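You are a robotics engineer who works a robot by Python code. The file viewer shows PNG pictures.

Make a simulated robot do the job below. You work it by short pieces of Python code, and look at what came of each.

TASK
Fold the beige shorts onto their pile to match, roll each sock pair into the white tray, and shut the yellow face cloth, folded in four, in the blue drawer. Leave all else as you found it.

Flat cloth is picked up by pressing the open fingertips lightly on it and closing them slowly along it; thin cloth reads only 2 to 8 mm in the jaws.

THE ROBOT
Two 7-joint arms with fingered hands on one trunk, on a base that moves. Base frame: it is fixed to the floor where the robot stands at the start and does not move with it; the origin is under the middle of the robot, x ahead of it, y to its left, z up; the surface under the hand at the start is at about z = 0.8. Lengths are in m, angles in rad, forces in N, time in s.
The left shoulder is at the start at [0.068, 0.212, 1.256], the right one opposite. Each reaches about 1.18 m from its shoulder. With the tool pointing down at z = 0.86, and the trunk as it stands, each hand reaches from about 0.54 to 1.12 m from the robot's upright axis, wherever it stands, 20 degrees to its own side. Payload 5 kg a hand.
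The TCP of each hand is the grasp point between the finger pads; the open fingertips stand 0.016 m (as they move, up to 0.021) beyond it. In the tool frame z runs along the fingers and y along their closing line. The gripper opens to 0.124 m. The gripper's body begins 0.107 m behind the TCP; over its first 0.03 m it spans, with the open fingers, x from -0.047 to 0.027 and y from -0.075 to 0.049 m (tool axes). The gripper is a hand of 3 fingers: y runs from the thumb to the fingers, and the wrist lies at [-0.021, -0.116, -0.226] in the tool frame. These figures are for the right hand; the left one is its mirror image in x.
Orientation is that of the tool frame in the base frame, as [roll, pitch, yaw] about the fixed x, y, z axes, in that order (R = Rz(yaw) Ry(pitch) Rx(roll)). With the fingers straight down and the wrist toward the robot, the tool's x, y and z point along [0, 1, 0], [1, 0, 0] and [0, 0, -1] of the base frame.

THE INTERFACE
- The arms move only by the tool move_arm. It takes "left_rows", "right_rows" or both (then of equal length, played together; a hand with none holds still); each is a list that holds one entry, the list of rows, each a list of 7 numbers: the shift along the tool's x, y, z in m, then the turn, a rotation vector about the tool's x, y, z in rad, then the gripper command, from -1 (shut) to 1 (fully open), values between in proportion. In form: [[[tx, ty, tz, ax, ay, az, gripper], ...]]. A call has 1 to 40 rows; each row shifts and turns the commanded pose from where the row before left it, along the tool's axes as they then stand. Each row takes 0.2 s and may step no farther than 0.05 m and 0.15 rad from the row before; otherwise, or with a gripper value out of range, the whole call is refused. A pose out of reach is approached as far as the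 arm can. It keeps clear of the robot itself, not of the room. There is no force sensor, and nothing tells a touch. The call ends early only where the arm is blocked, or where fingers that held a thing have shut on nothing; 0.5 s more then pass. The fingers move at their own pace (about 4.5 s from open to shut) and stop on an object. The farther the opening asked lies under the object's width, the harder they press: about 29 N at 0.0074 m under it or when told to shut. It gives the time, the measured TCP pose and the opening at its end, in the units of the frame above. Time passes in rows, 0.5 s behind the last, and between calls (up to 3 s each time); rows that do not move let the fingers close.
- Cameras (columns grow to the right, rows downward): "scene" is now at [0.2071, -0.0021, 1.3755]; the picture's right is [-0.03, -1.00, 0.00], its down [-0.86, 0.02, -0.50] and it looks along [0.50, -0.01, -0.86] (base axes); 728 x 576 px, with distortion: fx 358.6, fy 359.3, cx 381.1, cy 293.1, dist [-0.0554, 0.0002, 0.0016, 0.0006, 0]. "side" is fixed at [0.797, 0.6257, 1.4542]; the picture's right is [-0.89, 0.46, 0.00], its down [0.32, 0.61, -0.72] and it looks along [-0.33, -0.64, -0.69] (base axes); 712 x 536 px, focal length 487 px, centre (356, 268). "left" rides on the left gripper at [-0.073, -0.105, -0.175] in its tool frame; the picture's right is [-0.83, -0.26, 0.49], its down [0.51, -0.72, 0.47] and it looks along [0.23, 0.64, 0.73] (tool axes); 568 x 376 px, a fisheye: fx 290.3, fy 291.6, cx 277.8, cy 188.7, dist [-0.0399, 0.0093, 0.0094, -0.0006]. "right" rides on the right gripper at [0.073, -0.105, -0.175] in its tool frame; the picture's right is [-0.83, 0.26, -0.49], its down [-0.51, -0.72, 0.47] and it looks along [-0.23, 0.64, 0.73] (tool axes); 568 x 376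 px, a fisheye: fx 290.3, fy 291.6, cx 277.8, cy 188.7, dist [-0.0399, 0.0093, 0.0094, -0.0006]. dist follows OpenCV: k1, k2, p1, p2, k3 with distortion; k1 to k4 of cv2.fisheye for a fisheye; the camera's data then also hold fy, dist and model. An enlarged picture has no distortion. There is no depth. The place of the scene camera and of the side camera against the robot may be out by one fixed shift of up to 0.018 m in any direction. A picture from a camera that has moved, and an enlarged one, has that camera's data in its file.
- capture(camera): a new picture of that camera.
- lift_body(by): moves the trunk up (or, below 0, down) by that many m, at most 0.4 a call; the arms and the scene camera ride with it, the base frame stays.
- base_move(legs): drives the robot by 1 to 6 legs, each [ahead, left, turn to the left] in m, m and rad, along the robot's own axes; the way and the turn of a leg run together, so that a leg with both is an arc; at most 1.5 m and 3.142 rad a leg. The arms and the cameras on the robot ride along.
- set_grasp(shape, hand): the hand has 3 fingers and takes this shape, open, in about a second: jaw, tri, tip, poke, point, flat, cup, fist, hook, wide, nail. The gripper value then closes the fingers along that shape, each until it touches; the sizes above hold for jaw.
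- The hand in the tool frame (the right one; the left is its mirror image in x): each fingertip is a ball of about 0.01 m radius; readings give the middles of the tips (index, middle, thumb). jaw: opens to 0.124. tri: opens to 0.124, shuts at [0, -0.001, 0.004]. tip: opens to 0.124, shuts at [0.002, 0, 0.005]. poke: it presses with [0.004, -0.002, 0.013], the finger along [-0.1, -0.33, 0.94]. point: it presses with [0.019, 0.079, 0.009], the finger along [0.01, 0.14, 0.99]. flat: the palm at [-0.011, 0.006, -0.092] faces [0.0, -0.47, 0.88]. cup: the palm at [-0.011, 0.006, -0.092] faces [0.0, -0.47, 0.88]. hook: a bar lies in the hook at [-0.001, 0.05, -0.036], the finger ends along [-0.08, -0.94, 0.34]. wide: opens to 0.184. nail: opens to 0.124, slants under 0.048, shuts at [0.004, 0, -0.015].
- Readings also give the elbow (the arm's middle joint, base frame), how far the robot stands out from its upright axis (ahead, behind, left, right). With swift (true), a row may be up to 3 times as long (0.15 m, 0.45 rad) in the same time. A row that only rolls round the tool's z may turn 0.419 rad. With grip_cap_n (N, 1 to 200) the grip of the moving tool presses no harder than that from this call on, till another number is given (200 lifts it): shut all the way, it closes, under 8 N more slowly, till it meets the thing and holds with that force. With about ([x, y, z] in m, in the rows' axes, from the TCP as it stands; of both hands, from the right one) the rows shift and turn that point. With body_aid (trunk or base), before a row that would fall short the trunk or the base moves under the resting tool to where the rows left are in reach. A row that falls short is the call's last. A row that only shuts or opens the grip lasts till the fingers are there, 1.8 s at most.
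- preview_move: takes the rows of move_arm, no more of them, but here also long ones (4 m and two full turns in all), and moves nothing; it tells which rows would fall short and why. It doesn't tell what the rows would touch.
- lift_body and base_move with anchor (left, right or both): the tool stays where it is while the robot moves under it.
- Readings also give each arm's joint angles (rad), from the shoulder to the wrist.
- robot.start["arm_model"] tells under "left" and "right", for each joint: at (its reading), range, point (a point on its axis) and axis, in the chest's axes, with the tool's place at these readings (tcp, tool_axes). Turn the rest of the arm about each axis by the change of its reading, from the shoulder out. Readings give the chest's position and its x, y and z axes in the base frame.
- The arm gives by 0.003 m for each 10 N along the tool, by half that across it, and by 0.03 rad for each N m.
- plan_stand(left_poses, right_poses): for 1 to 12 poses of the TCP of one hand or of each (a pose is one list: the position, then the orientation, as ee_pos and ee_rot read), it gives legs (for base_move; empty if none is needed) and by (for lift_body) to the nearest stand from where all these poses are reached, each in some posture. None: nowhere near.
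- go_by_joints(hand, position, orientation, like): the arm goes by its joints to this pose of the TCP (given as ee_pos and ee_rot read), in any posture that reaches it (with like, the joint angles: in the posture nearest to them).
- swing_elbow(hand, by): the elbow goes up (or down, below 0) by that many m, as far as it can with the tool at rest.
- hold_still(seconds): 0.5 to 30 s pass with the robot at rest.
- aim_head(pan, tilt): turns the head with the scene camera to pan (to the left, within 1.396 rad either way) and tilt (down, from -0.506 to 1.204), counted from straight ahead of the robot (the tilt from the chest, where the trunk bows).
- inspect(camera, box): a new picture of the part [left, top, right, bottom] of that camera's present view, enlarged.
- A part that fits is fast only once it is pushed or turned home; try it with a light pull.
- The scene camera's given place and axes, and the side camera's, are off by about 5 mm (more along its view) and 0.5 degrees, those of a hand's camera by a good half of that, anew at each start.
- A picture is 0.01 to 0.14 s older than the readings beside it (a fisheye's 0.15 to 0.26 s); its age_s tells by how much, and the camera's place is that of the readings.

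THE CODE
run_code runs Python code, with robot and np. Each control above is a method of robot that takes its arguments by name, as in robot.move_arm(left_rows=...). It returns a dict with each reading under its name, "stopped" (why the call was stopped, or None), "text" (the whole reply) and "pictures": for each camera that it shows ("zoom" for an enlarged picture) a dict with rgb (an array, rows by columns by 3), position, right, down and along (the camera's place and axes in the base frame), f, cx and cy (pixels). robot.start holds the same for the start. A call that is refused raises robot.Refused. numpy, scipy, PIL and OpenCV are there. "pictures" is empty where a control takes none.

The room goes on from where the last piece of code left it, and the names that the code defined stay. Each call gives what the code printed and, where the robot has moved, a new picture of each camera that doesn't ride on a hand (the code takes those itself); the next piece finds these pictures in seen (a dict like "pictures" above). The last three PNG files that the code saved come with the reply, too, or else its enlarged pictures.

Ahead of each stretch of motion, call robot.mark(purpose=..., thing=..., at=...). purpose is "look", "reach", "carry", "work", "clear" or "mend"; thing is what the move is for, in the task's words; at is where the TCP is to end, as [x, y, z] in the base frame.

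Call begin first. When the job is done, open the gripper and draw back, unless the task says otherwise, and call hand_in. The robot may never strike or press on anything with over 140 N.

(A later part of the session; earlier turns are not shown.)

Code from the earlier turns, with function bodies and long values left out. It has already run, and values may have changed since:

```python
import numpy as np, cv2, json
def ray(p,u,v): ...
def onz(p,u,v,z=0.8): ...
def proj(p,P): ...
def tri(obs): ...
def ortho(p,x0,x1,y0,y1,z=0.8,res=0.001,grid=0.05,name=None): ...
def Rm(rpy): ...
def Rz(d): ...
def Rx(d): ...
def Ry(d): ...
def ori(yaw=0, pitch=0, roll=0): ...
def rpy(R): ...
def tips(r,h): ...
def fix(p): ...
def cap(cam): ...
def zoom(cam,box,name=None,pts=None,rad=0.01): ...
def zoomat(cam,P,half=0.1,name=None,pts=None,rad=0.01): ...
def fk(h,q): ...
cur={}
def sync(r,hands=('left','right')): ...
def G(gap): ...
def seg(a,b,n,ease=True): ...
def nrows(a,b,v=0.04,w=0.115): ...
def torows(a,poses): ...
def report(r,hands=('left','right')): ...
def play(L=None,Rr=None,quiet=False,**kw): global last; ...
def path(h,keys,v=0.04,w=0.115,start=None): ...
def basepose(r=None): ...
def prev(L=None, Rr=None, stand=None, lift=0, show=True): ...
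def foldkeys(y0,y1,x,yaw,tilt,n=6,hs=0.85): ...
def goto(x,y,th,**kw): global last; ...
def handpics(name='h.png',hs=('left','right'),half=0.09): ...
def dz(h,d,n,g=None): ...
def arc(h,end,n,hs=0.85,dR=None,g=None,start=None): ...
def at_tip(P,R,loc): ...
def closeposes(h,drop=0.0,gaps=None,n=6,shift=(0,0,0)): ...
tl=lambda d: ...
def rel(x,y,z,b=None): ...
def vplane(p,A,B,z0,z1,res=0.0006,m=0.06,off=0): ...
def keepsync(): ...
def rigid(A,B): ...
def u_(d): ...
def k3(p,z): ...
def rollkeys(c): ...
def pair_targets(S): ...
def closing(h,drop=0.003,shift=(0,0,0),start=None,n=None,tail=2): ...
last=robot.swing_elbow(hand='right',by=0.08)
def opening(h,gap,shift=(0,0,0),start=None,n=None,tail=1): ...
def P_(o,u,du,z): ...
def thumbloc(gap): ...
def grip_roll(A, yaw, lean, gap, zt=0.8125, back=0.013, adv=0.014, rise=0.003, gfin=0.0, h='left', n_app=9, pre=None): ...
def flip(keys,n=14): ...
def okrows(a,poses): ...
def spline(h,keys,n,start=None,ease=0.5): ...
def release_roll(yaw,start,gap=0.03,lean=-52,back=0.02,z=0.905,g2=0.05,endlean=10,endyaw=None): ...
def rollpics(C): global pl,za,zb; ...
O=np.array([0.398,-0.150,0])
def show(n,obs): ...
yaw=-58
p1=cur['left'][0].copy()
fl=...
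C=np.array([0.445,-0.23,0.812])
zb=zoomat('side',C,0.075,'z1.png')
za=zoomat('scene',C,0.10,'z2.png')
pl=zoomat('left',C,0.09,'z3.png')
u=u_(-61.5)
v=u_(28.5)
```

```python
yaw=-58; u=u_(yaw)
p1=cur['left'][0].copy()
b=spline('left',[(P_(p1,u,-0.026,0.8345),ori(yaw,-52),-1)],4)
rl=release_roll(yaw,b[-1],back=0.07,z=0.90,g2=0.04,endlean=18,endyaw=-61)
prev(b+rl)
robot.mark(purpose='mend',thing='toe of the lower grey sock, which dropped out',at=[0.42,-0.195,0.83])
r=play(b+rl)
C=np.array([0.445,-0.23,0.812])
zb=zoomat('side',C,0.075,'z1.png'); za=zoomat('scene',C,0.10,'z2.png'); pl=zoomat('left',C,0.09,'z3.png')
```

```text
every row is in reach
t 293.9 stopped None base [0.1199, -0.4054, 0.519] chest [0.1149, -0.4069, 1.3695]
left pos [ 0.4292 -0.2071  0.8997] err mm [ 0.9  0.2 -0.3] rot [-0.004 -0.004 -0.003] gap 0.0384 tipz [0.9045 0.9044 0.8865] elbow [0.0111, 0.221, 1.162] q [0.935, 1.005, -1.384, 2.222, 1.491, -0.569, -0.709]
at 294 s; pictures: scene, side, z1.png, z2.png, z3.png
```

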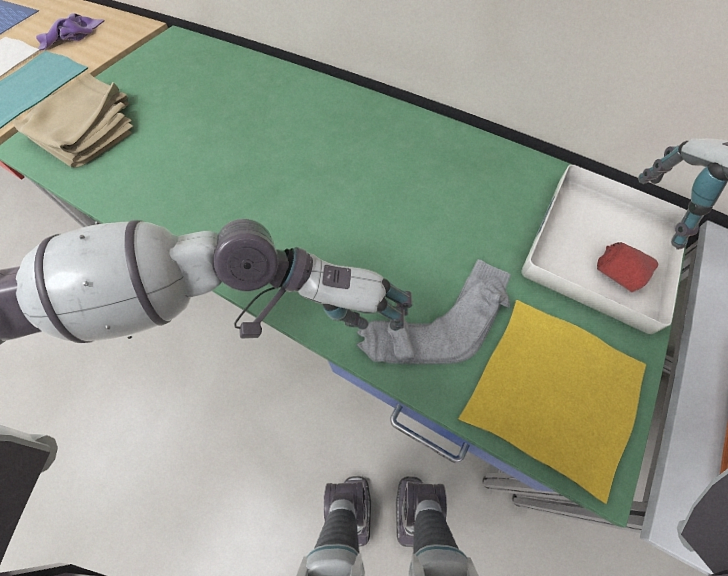

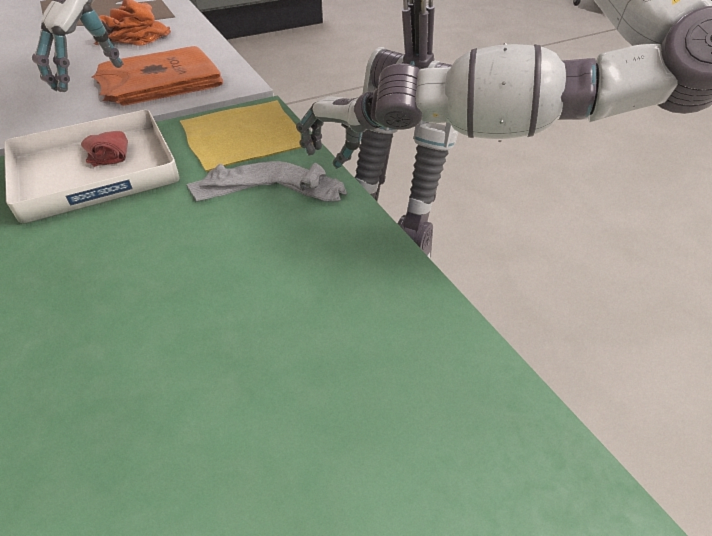

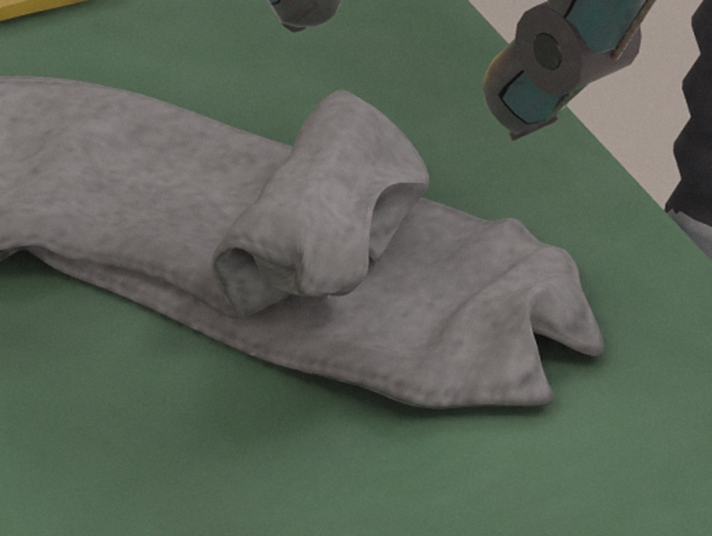

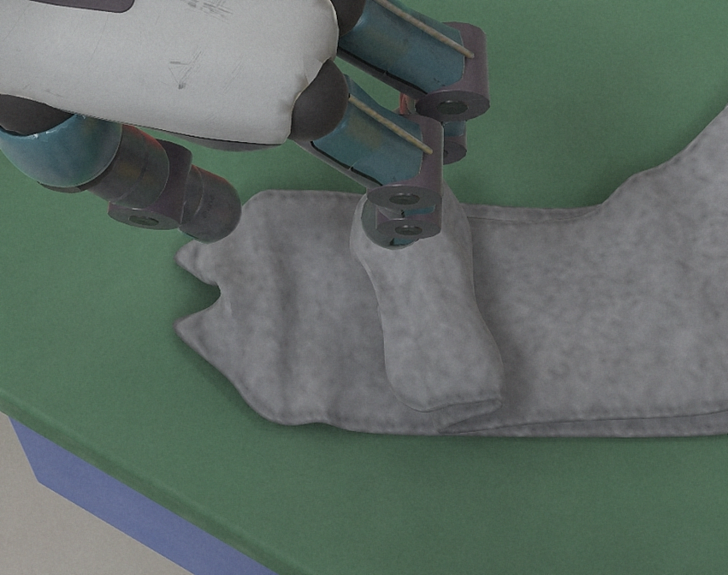

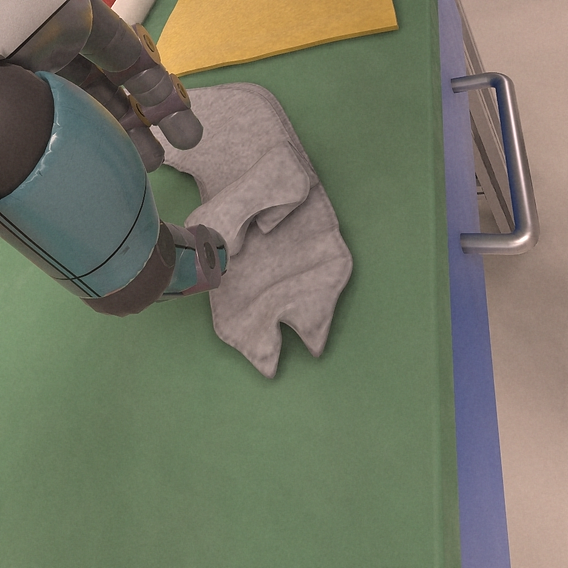

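```python
C=np.array([0.445,-0.235,0.818])
zb=zoomat('side',C,0.045,'z1.png'); za=zoomat('scene',C,0.06,'z2.png'); pl=zoomat('left',C,0.055,'z3.png')
```

```text
at 294 s; pictures: z1.png, z2.png, z3.png
```

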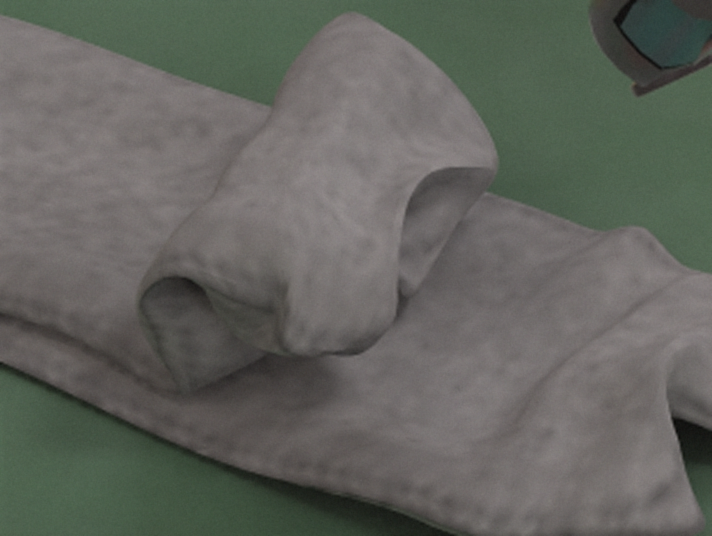

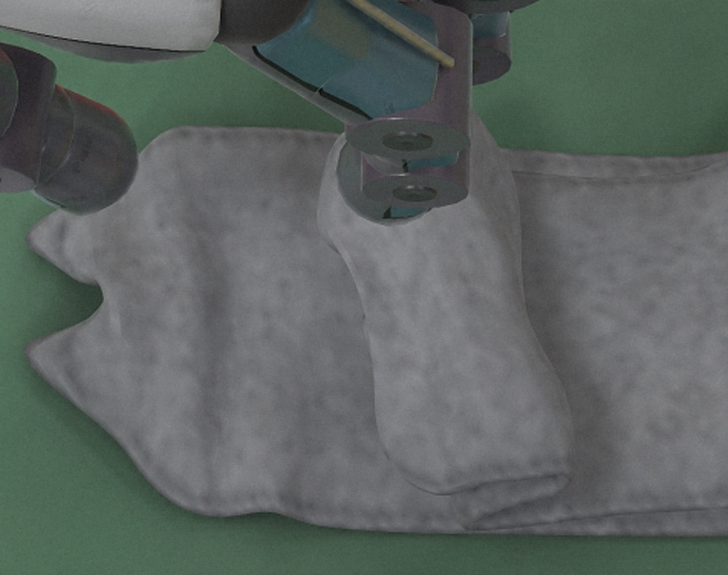

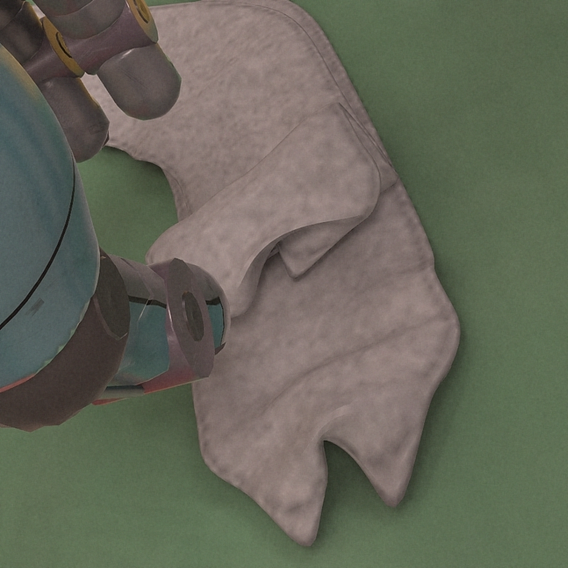

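```python
u=u_(-61.5); v=u_(28.5)
show('front R top',[(za,570,478),(zb,352,13),(pl,340,105)])
show('back R',[(za,420,492),(zb,497,165),(pl,378,200)])
show('spike R',[(zb,403,297),(pl,295,279)])
show('back mid',[(za,362,310),(zb,408,195),(pl,275,238)])
show('back L',[(za,320,210),(zb,350,353),(pl,235,317)])
show('front L top',[(zb,150,285),(pl,150,255)])
show('bottom fold R',[(za,465,527),(pl,390,185)])
print(onz(zb,185,392,0.806)); P=onz(zb,185,392,0.806); print((P-O)@u,(P-O)@v)
show('notch low',[(za,103,297),(zb,672,360),(pl,325,440)])
```

```text
front R top [ 0.4241 -0.2888  0.8295] du 0.1344 dv -0.0433 [0.0034 0.0025 0.0031]
back R [ 0.4119 -0.2613  0.8123] du 0.1045 dv -0.0409 [0.0038 0.0032 0.0024]
spike R [ 0.4379 -0.2332  0.8104] du 0.0922 dv -0.0046 [0.0015 0.0015]
back mid [ 0.4363 -0.2367  0.8284] du 0.0944 dv -0.0077 [0.0015 0.0009 0.0012]
back L [ 0.4553 -0.2172  0.8146] du 0.0864 dv 0.0183 [0.002  0.001  0.0024]
front L top [ 0.4834 -0.2309  0.8287] du 0.1119 dv 0.0365 [0.001 0.001]
bottom fold R [ 0.4167 -0.2743  0.7974] du 0.1182 dv -0.0429 [0.0001 0.0001]
[ 0.4789 -0.233   0.806 ]
0.11153185984592953 0.03150403190499272
notch low [ 0.4138 -0.1851  0.8186] du 0.0384 dv -0.0028 [0.0038 0.0022 0.0036]
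at 294 s; pictures: none, as the robot has not moved
```

```python
yaw=-54; u0=u_(-61.5); v0=u_(28.5)
A=O+0.092*u0-0.006*v0
app,cl=grip_roll(A,yaw,28,0.032,zt=0.8205,back=0.013,adv=0.02,rise=-0.002,n_app=7)
prev(app+cl)
robot.mark(purpose='mend',thing='toe of the upper grey sock, sprung back into a pleat',at=[float(x) for x in app[-1][0]])
r=play(app+cl)
print(tips(r,'left'),(tips(r,'left')-O)@u0)
C=np.array([0.445,-0.235,0.818])
zb=zoomat('side',C,0.06,'z1.png'); za=zoomat('scene',C,0.08,'z2.png'); handpics('h.png',('left',))
```

```text
every row is in reach
t 297.3 stopped None base [0.1199, -0.4054, 0.519] chest [0.1147, -0.4069, 1.3695]
left pos [ 0.4452 -0.2474  0.8277] err mm [ 0.8  0.4 -0.6] rot [-0.002 -0.004 -0.   ] gap 0.0 tipz [0.826  0.8243 0.8163] elbow [-0.0, 0.187, 1.1031] q [0.747, 0.925, -1.388, 2.091, 1.576, -0.3, -0.925]
[[ 0.4434 -0.2603  0.826 ]
 [ 0.46   -0.2422  0.8243]
 [ 0.4396 -0.2397  0.8163]] [0.1186 0.1106 0.0986]
at 298 s; pictures: scene, side, z1.png, z2.png, h.png
```

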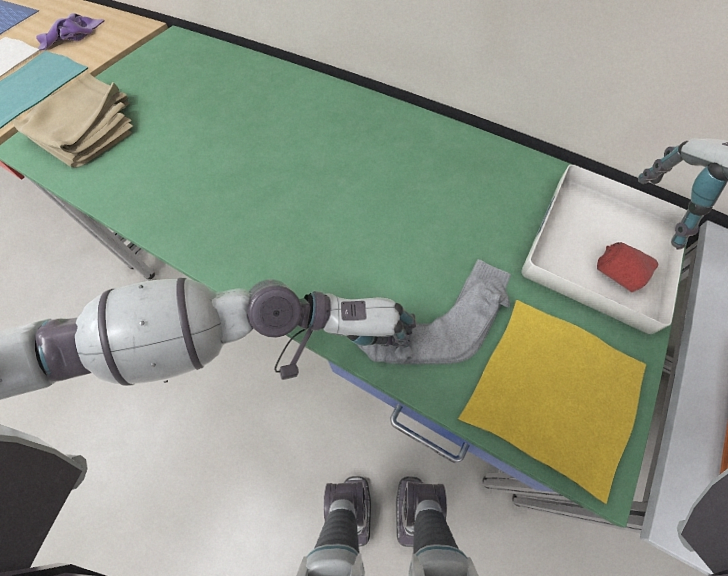

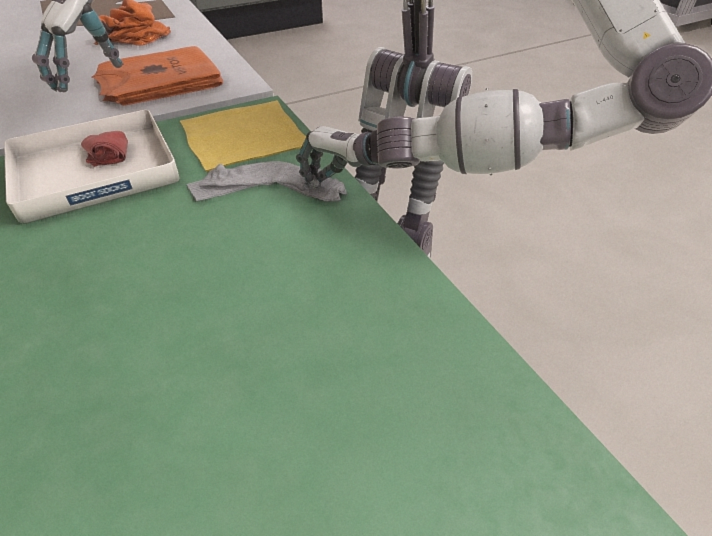

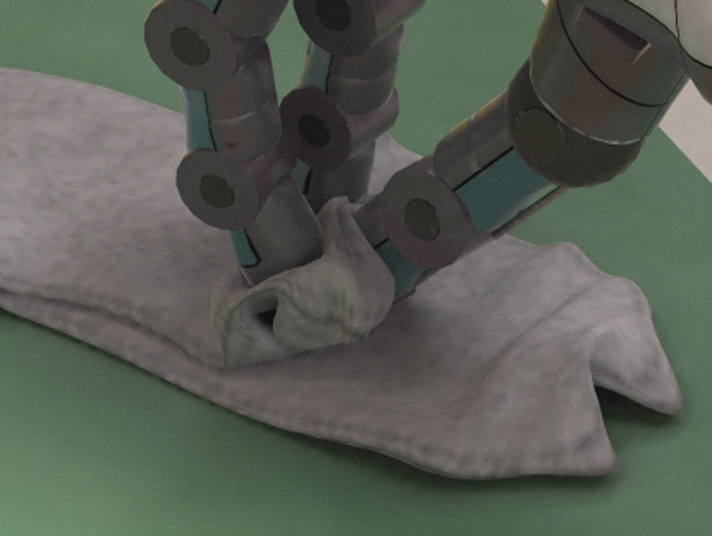

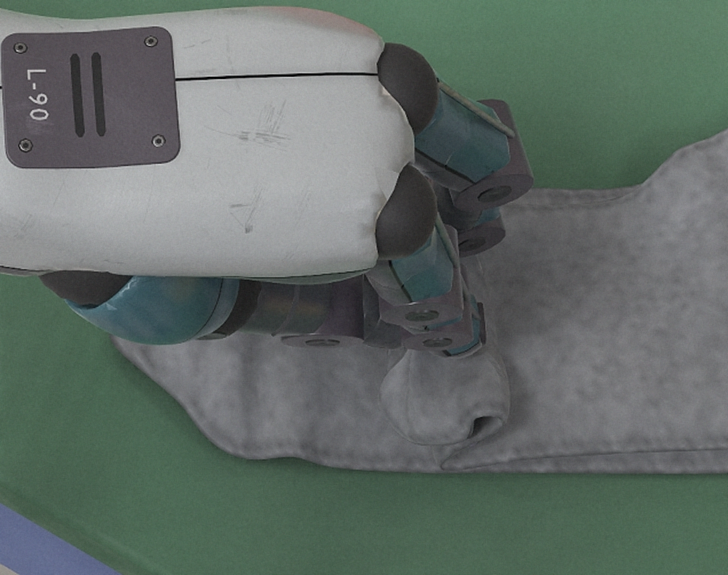

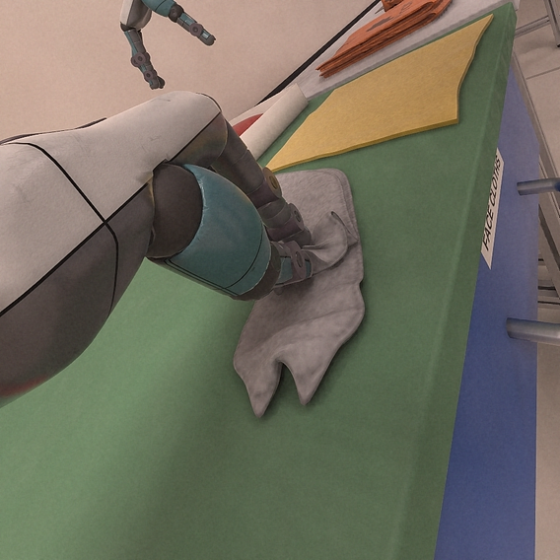

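```python
tg=O+0.066*u0-0.002*v0; tg[2]=0.838
L=spline('left',[((cur['left'][0]+tg)/2+[0,0,0.005],ori(-58,24),-1),(tg,ori(-61,20),-1)],7)
prev(L)
r=play(L)
C=np.array([0.435,-0.22,0.818])
zb=zoomat('side',C,0.07,'z1.png'); za=zoomat('scene',C,0.1,'z2.png'); handpics('h.png',('left',))
```

```text
every row is in reach
t 300.4 stopped None base [0.1199, -0.4054, 0.519] chest [0.1144, -0.4071, 1.3701]
left pos [ 0.4284 -0.209   0.8374] err mm [ 0.7 -0.  -0.6] rot [-0.006  0.003 -0.001] gap 0.0 tipz [0.8337 0.8336 0.8291] elbow [0.009, 0.2069, 1.1371] q [0.859, 0.969, -1.415, 2.107, 1.593, -0.494, -0.915]
at 301 s; pictures: scene, side, z1.png, z2.png, h.png
```

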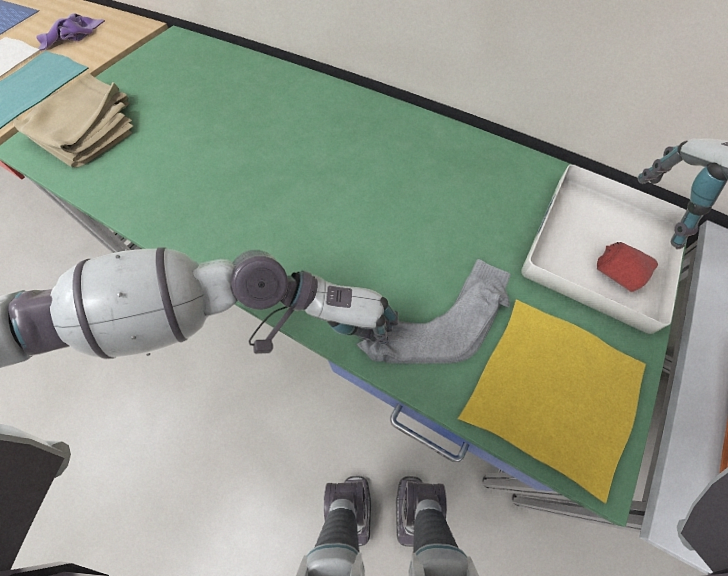

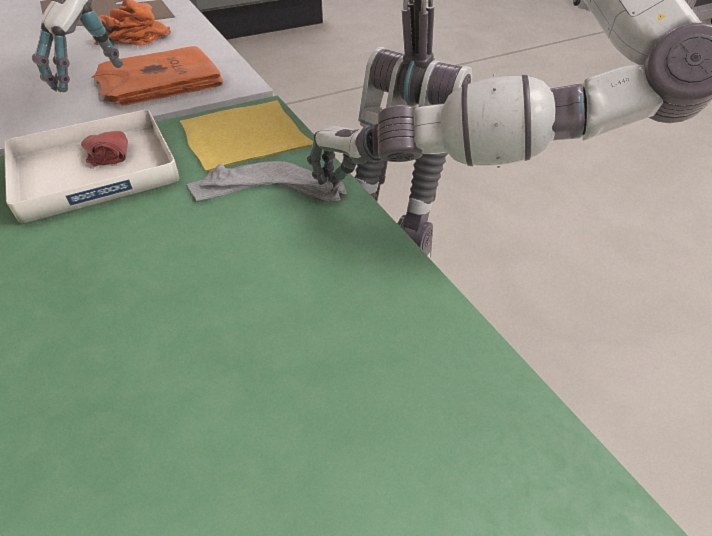

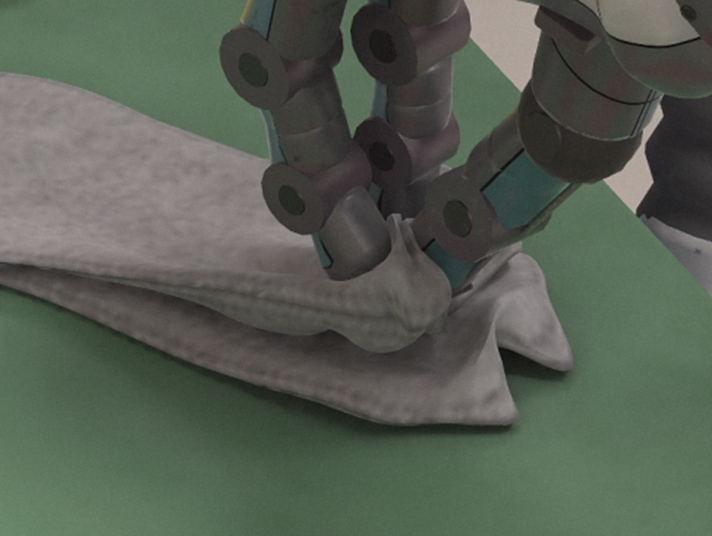

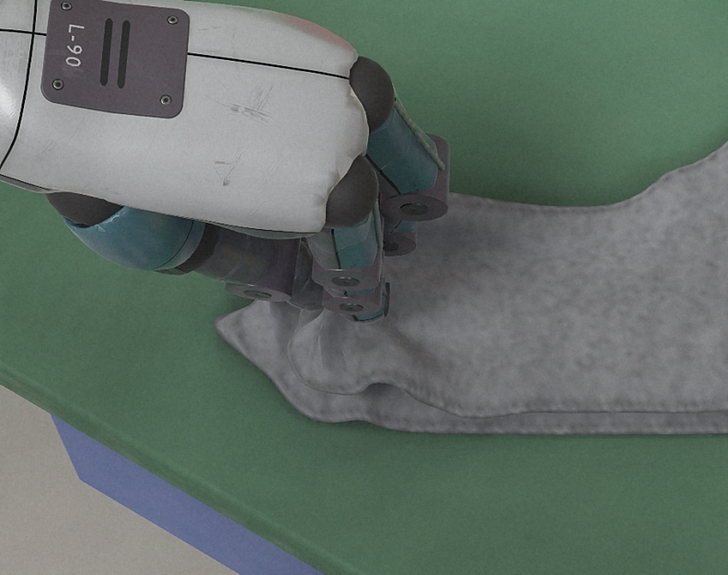

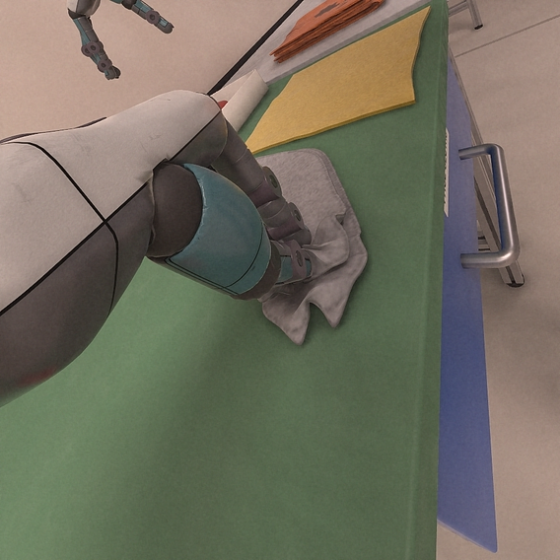

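```python
u=u_(-61)
L=opening('left',0.04,-0.02*u+[0,0,0.012],tail=1)
L+=spline('left',[(L[-1][0]-0.018*u+[0,0,0.010],ori(-61,32),G(0.04))],4,start=L[-1])
prev(L)
r=play(L)
C=np.array([0.425,-0.205,0.815])
zb=zoomat('side',C,0.06,'z1.png'); za=zoomat('scene',C,0.09,'z2.png'); handpics('h.png',('left',))
```

```text
every row is in reach
t 306.9 stopped None base [0.1199, -0.4054, 0.519] chest [0.114, -0.407, 1.37]
left pos [ 0.4099 -0.175   0.8603] err mm [0.6 0.7 0.3] rot [ 0.001 -0.002 -0.001] gap 0.04 tipz [0.8719 0.8726 0.8415] elbow [-0.0561, 0.2, 1.1378] q [0.654, 1.059, -1.197, 2.063, 2.166, -0.545, -1.524]
at 307 s; pictures: scene, side, z1.png, z2.png, h.png
```

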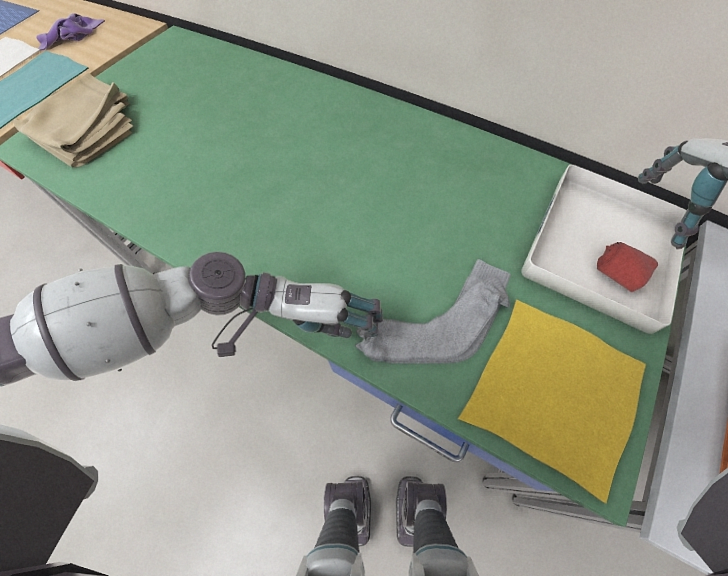

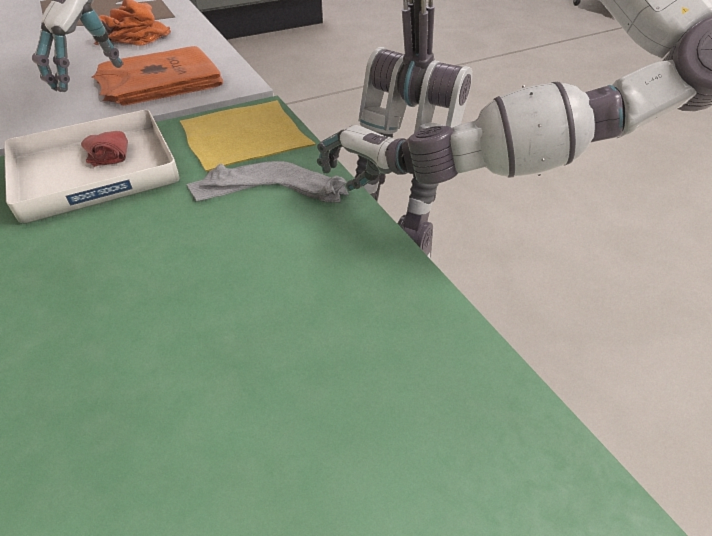

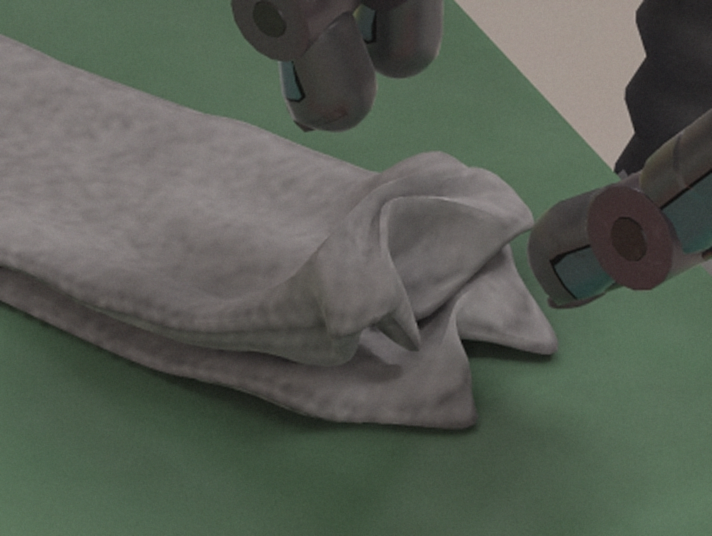

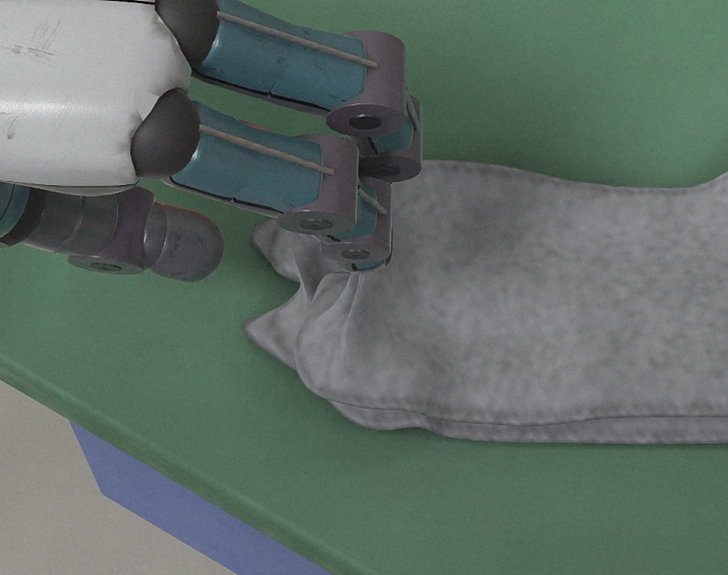

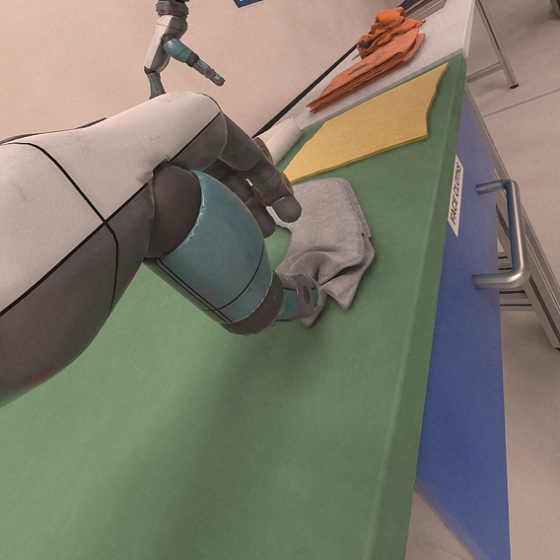

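```python
show('notch low',[(za,300,288),(zb,458,305)]); show('spikeR',[(za,243,327),(zb,556,352)]); show('spikeL',[(za,252,237),(zb,477,425)]); show('dome',[(za,358,290),(zb,390,203)])
yaw=-61.5; u=u_(yaw)
A=O+0.038*u0-0.001*v0
app,cl=grip_roll(A,yaw,38,0.044,zt=0.8108,back=0.02,adv=0.048,rise=0.0,n_app=6)
app=spline('left',[(app[-1][0]-0.004*u+[0,0,0.012],ori(yaw,37),G(0.044)),tuple(app[-1])],5)
# first slide under with the grip open, then close
p=app[-1]; sl=[[p[0]+u*0.009*(i+1),p[1],p[2]] for i in range(3)]
_,cl=grip_roll(A,yaw,38,0.044,zt=0.8108,back=-0.007,adv=0.021,rise=0.0)
prev(app+sl+cl)
robot.mark(purpose='reach',thing='toes of the grey sock pair',at=[float(x) for x in sl[-1][0]])
r=play(app+sl)
print(tips(r,'left'),(tips(r,'left')-O)@u0)
zb=zoomat('side',C,0.06,'z1.png'); za=zoomat('scene',C,0.09,'z2.png'); handpics('h.png',('left',))
```

```text
notch low [ 0.4134 -0.1851  0.8144] du 0.0382 dv -0.0032 [0.0019 0.0019]
spikeR [ 0.396  -0.1735  0.8035] du 0.0196 dv -0.0129 [0.0027 0.0027]
spikeL [ 0.423  -0.1596  0.8019] du 0.0205 dv 0.0174 [0.0032 0.0032]
dome [ 0.4182 -0.205   0.8305] du 0.0579 dv -0.0084 [0.0005 0.0005]
every row is in reach
t 308.9 stopped None base [0.1199, -0.4054, 0.519] chest [0.1138, -0.4073, 1.3701]
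left pos [ 0.4279 -0.2105  0.8352] err mm [0.2 0.6 0.8] rot [ 0.005  0.    -0.   ] gap 0.0432 tipz [0.8509 0.8513 0.8125] elbow [-0.0441, 0.1719, 1.09] q [0.569, 0.949, -1.15, 1.974, 2.262, -0.572, -1.677]
[[ 0.4339 -0.2402  0.8509]
 [ 0.4547 -0.2278  0.8513]
 [ 0.4164 -0.1907  0.8125]] [0.0964 0.0954 0.0446]
at 309 s; pictures: scene, side, z1.png, z2.png, h.png
```

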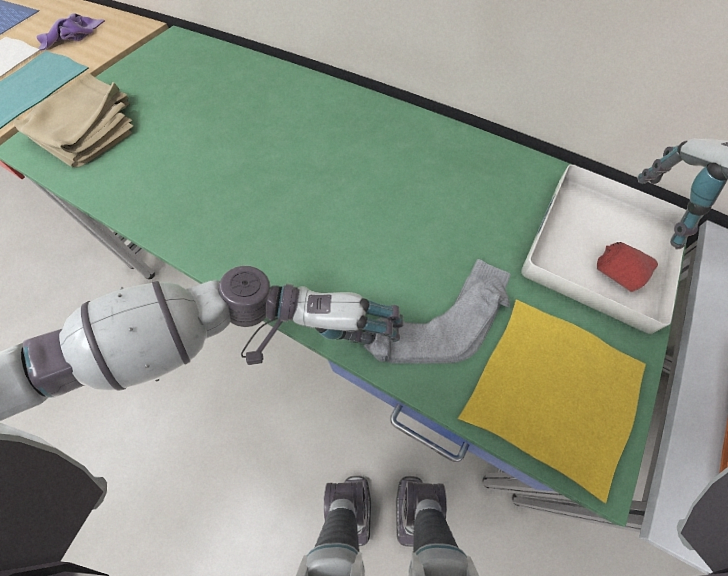

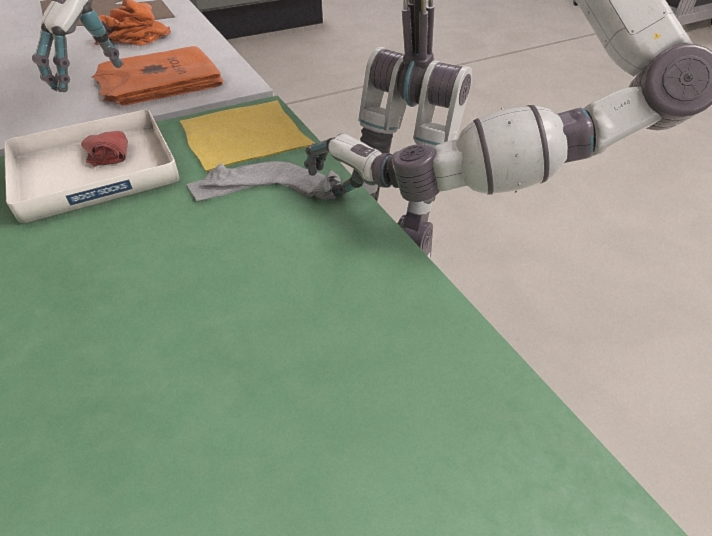

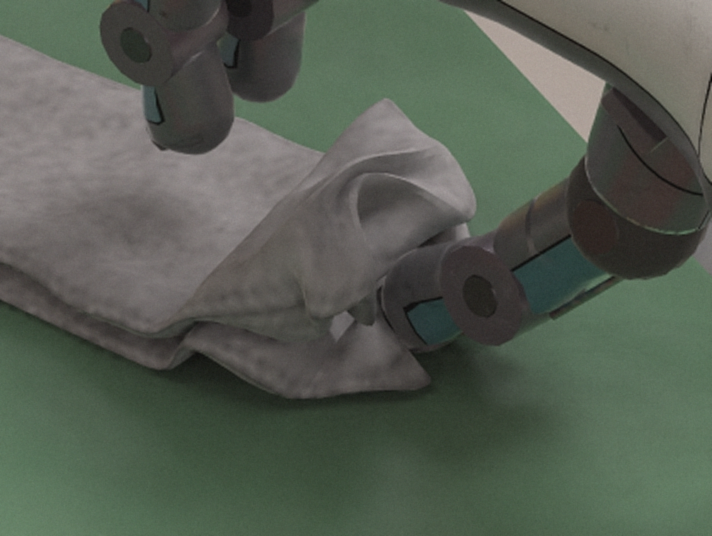

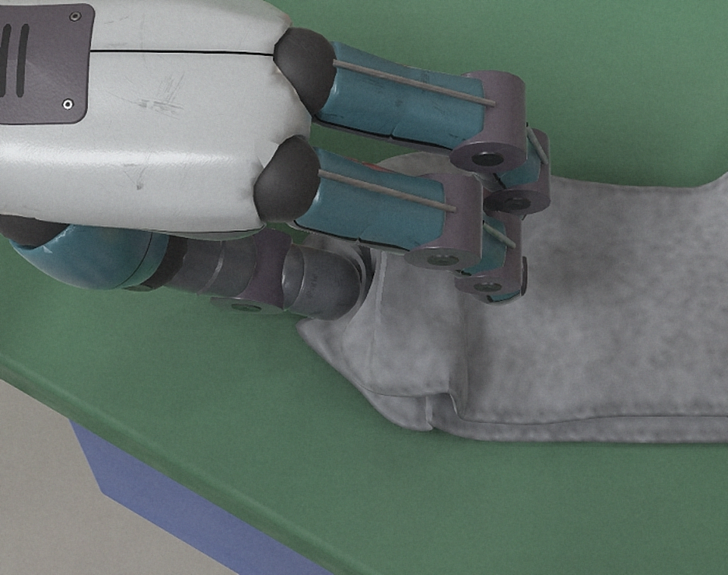

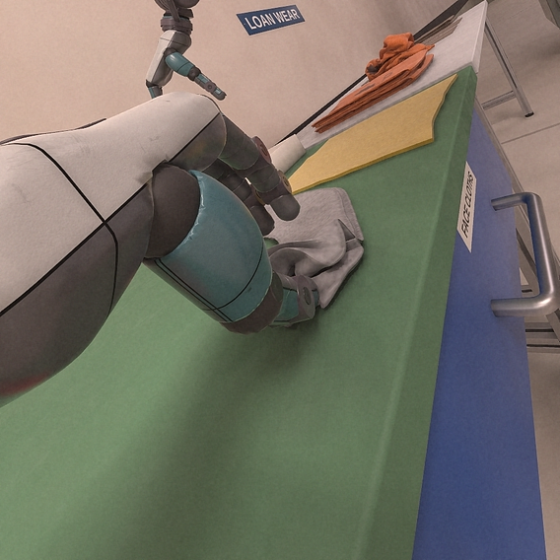

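```python
T=tips(last,'left')[2].copy(); T0=cur['left'][0]+cur['left'][1]@thumbloc(0.044)
L=[]
for i in range(5):
    s=(i+1)/5; R=ori(yaw,38-9*s); g=0.044+0.004*s
    L.append([T0+0.02*s*u+[0,0,0.0008*s]-R@thumbloc(g),R,G(g)])
r=play(L)
print(tips(r,'left'),(tips(r,'left')-O)@u0)
C=np.array([0.435,-0.22,0.818])
zb=zoomat('side',C,0.05,'z1.png'); za=zoomat('scene',C,0.07,'z2.png'); handpics('h.png',('left',),half=0.06)
```

```text
t 310.4 stopped None base [0.1199, -0.4054, 0.519] chest [0.1139, -0.4076, 1.3703]
left pos [ 0.4406 -0.2322  0.834 ] err mm [0.9 1.  1.7] rot [0.004 0.006 0.004] gap 0.048 tipz [0.8459 0.8452 0.8132] elbow [0.011, 0.197, 1.119] q [0.81, 0.937, -1.408, 2.044, 1.927, -0.421, -1.271]
[[ 0.448  -0.2648  0.8459]
 [ 0.469  -0.2524  0.8452]
 [ 0.4261 -0.2065  0.8132]] [0.1248 0.1238 0.063 ]
at 310 s; pictures: scene, side, z1.png, z2.png, h.png
```

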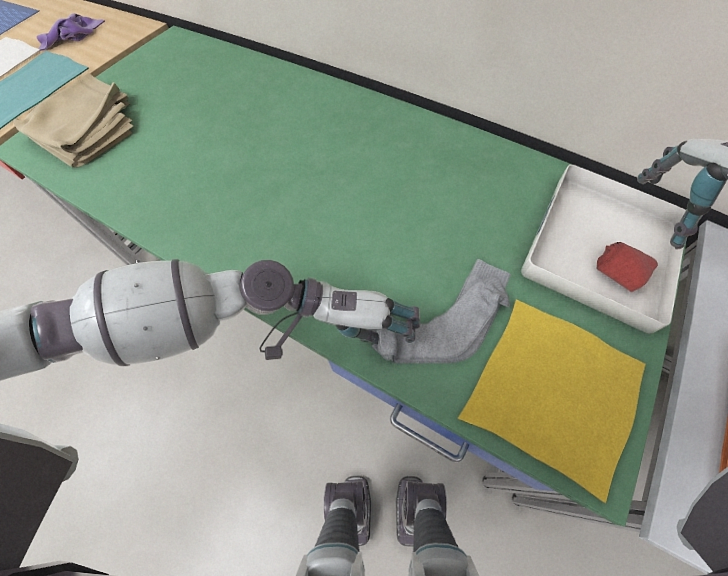

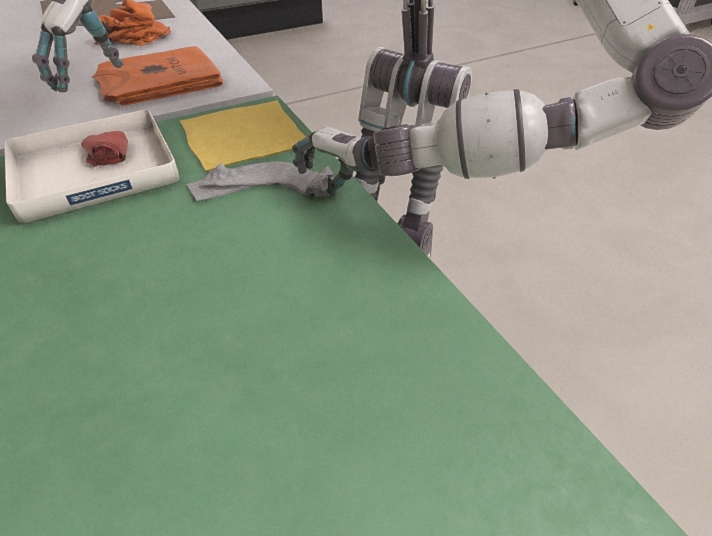

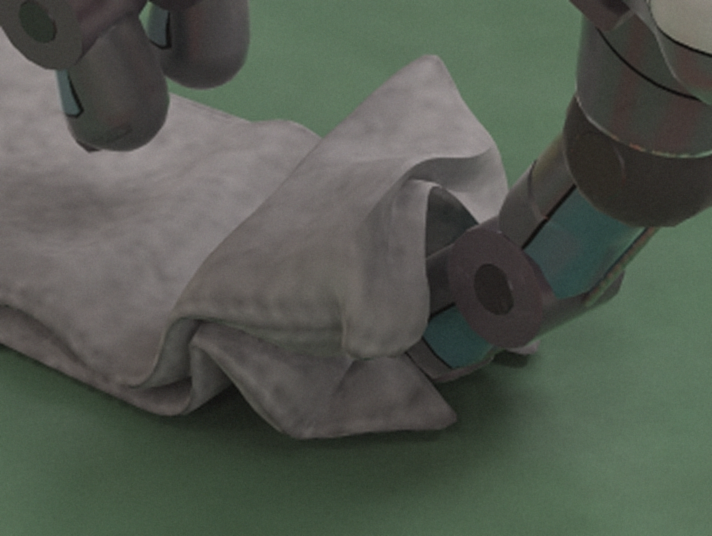

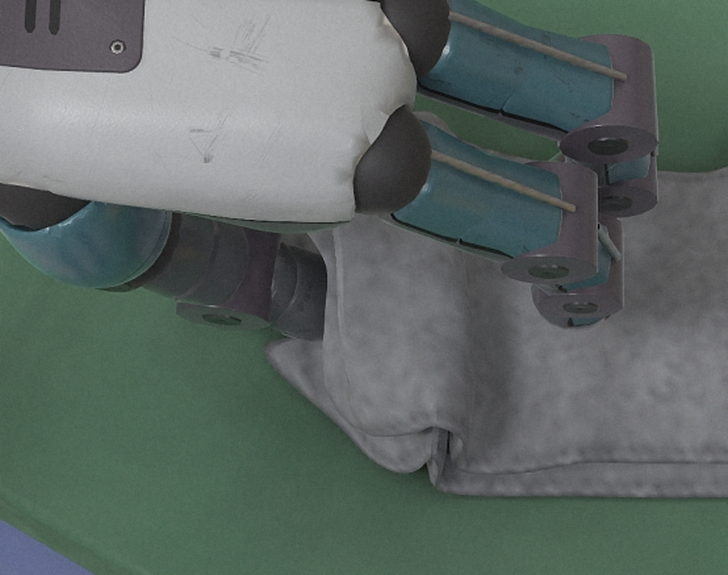

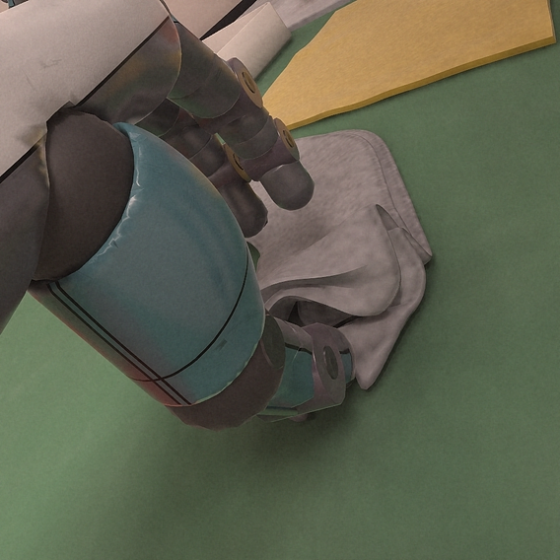

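```python
T0=cur['left'][0]+cur['left'][1]@thumbloc(0.048)
L=[]; n=10
for i in range(n+2):
    s=min(1,(i+1)/n); R=ori(yaw,29-17*min(1,s*2.5)); g=0.048*(1-max(0,s-0.1)/0.9)
    L.append([T0+0.012*s*u-[0,0,0.0012*s]-R@thumbloc(max(g,0.004)),R,G(g if g>0.007 else 0)])
prev(L)
r=play(L)
print(tips(r,'left'),(tips(r,'left')-O)@u0)
zb=zoomat('side',C,0.05,'z1.png'); za=zoomat('scene',C,0.07,'z2.png'); handpics('h.png',('left',),half=0.06)
```

```text
every row is in reach
t 313.3 stopped None base [0.1199, -0.4054, 0.519] chest [0.1138, -0.4076, 1.3703]
left pos [ 0.4381 -0.2286  0.8181] err mm [0.6 0.4 0.7] rot [-0.001 -0.002  0.001] gap 0.008 tipz [0.8167 0.8176 0.8158] elbow [0.068, 0.2091, 1.144] q [1.012, 0.883, -1.595, 2.108, 1.26, -0.524, -0.538]
[[ 0.4389 -0.2448  0.8167]
 [ 0.4567 -0.2314  0.8176]
 [ 0.432  -0.223   0.8158]] [0.1028 0.0996 0.0804]
at 314 s; pictures: scene, side, z1.png, z2.png, h.png
```

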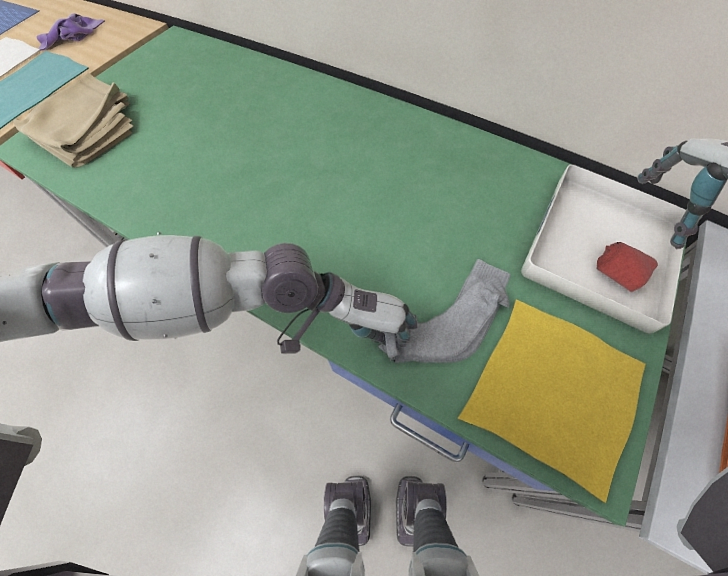

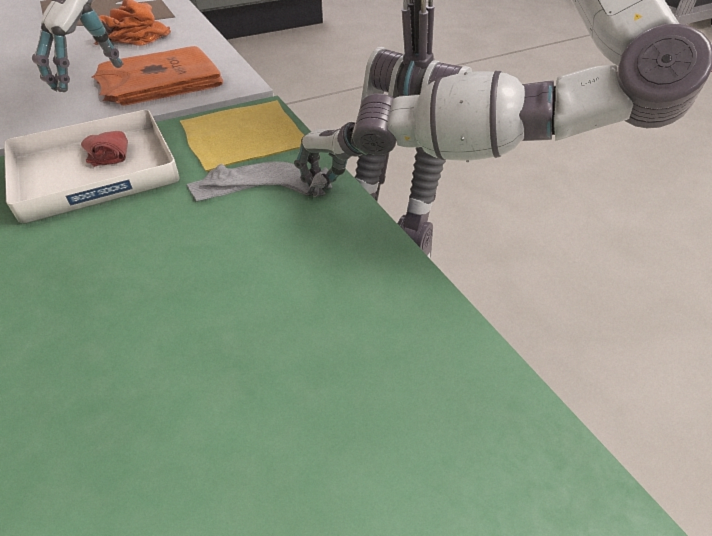

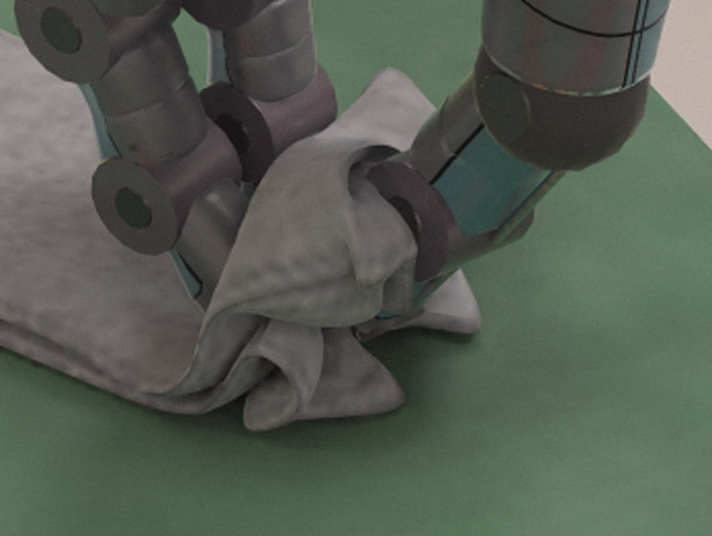

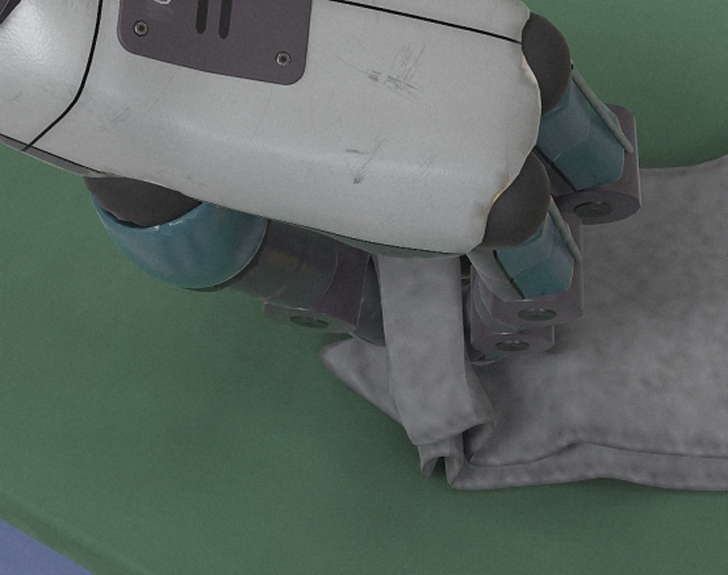

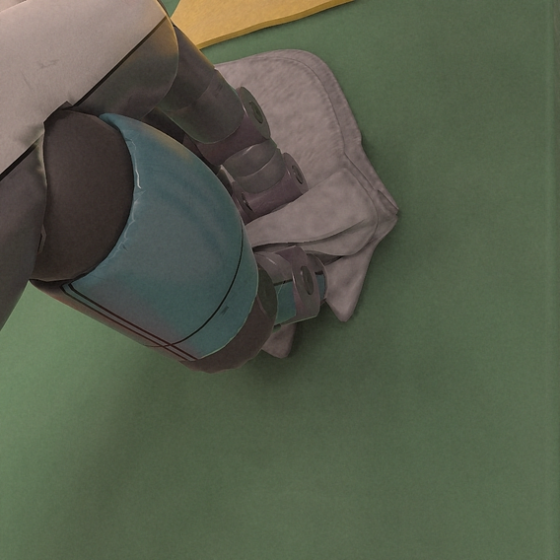

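```python
robot.mark(purpose='work',thing='roll the grey sock pair',at=[0.472,-0.286,0.836])
yaw=-58; u=u_(yaw)
p1=cur['left'][0].copy()
fl=spline('left',[(P_(p1,u,0.012,0.839),ori(-60,-5),-1),(P_(p1,u,0.038,0.850),ori(yaw,-30),-1),(P_(p1,u,0.069,0.836),ori(yaw,-52),-1)],13)
prev(fl)
r=play(fl)
C=P_(p1,u,0.05,0.815)
zb=zoomat('side',C,0.07,'z1.png'); za=zoomat('scene',C,0.11,'z2.png'); handpics('h.png',('left',))
```

```text
every row is in reach
t 317.2 stopped None base [0.1199, -0.4054, 0.519] chest [0.1145, -0.4069, 1.3697]
left pos [ 0.4745 -0.2874  0.836 ] err mm [0.4 0.1 0. ] rot [-0.001 -0.001 -0.002] gap 0.0048 tipz [0.8226 0.8277 0.8415] elbow [0.3662, 0.0319, 1.1309] q [1.25, 0.168, -1.744, 1.822, 1.075, -1.723, 0.197]
at 318 s; pictures: scene, side, z1.png, z2.png, h.png
```

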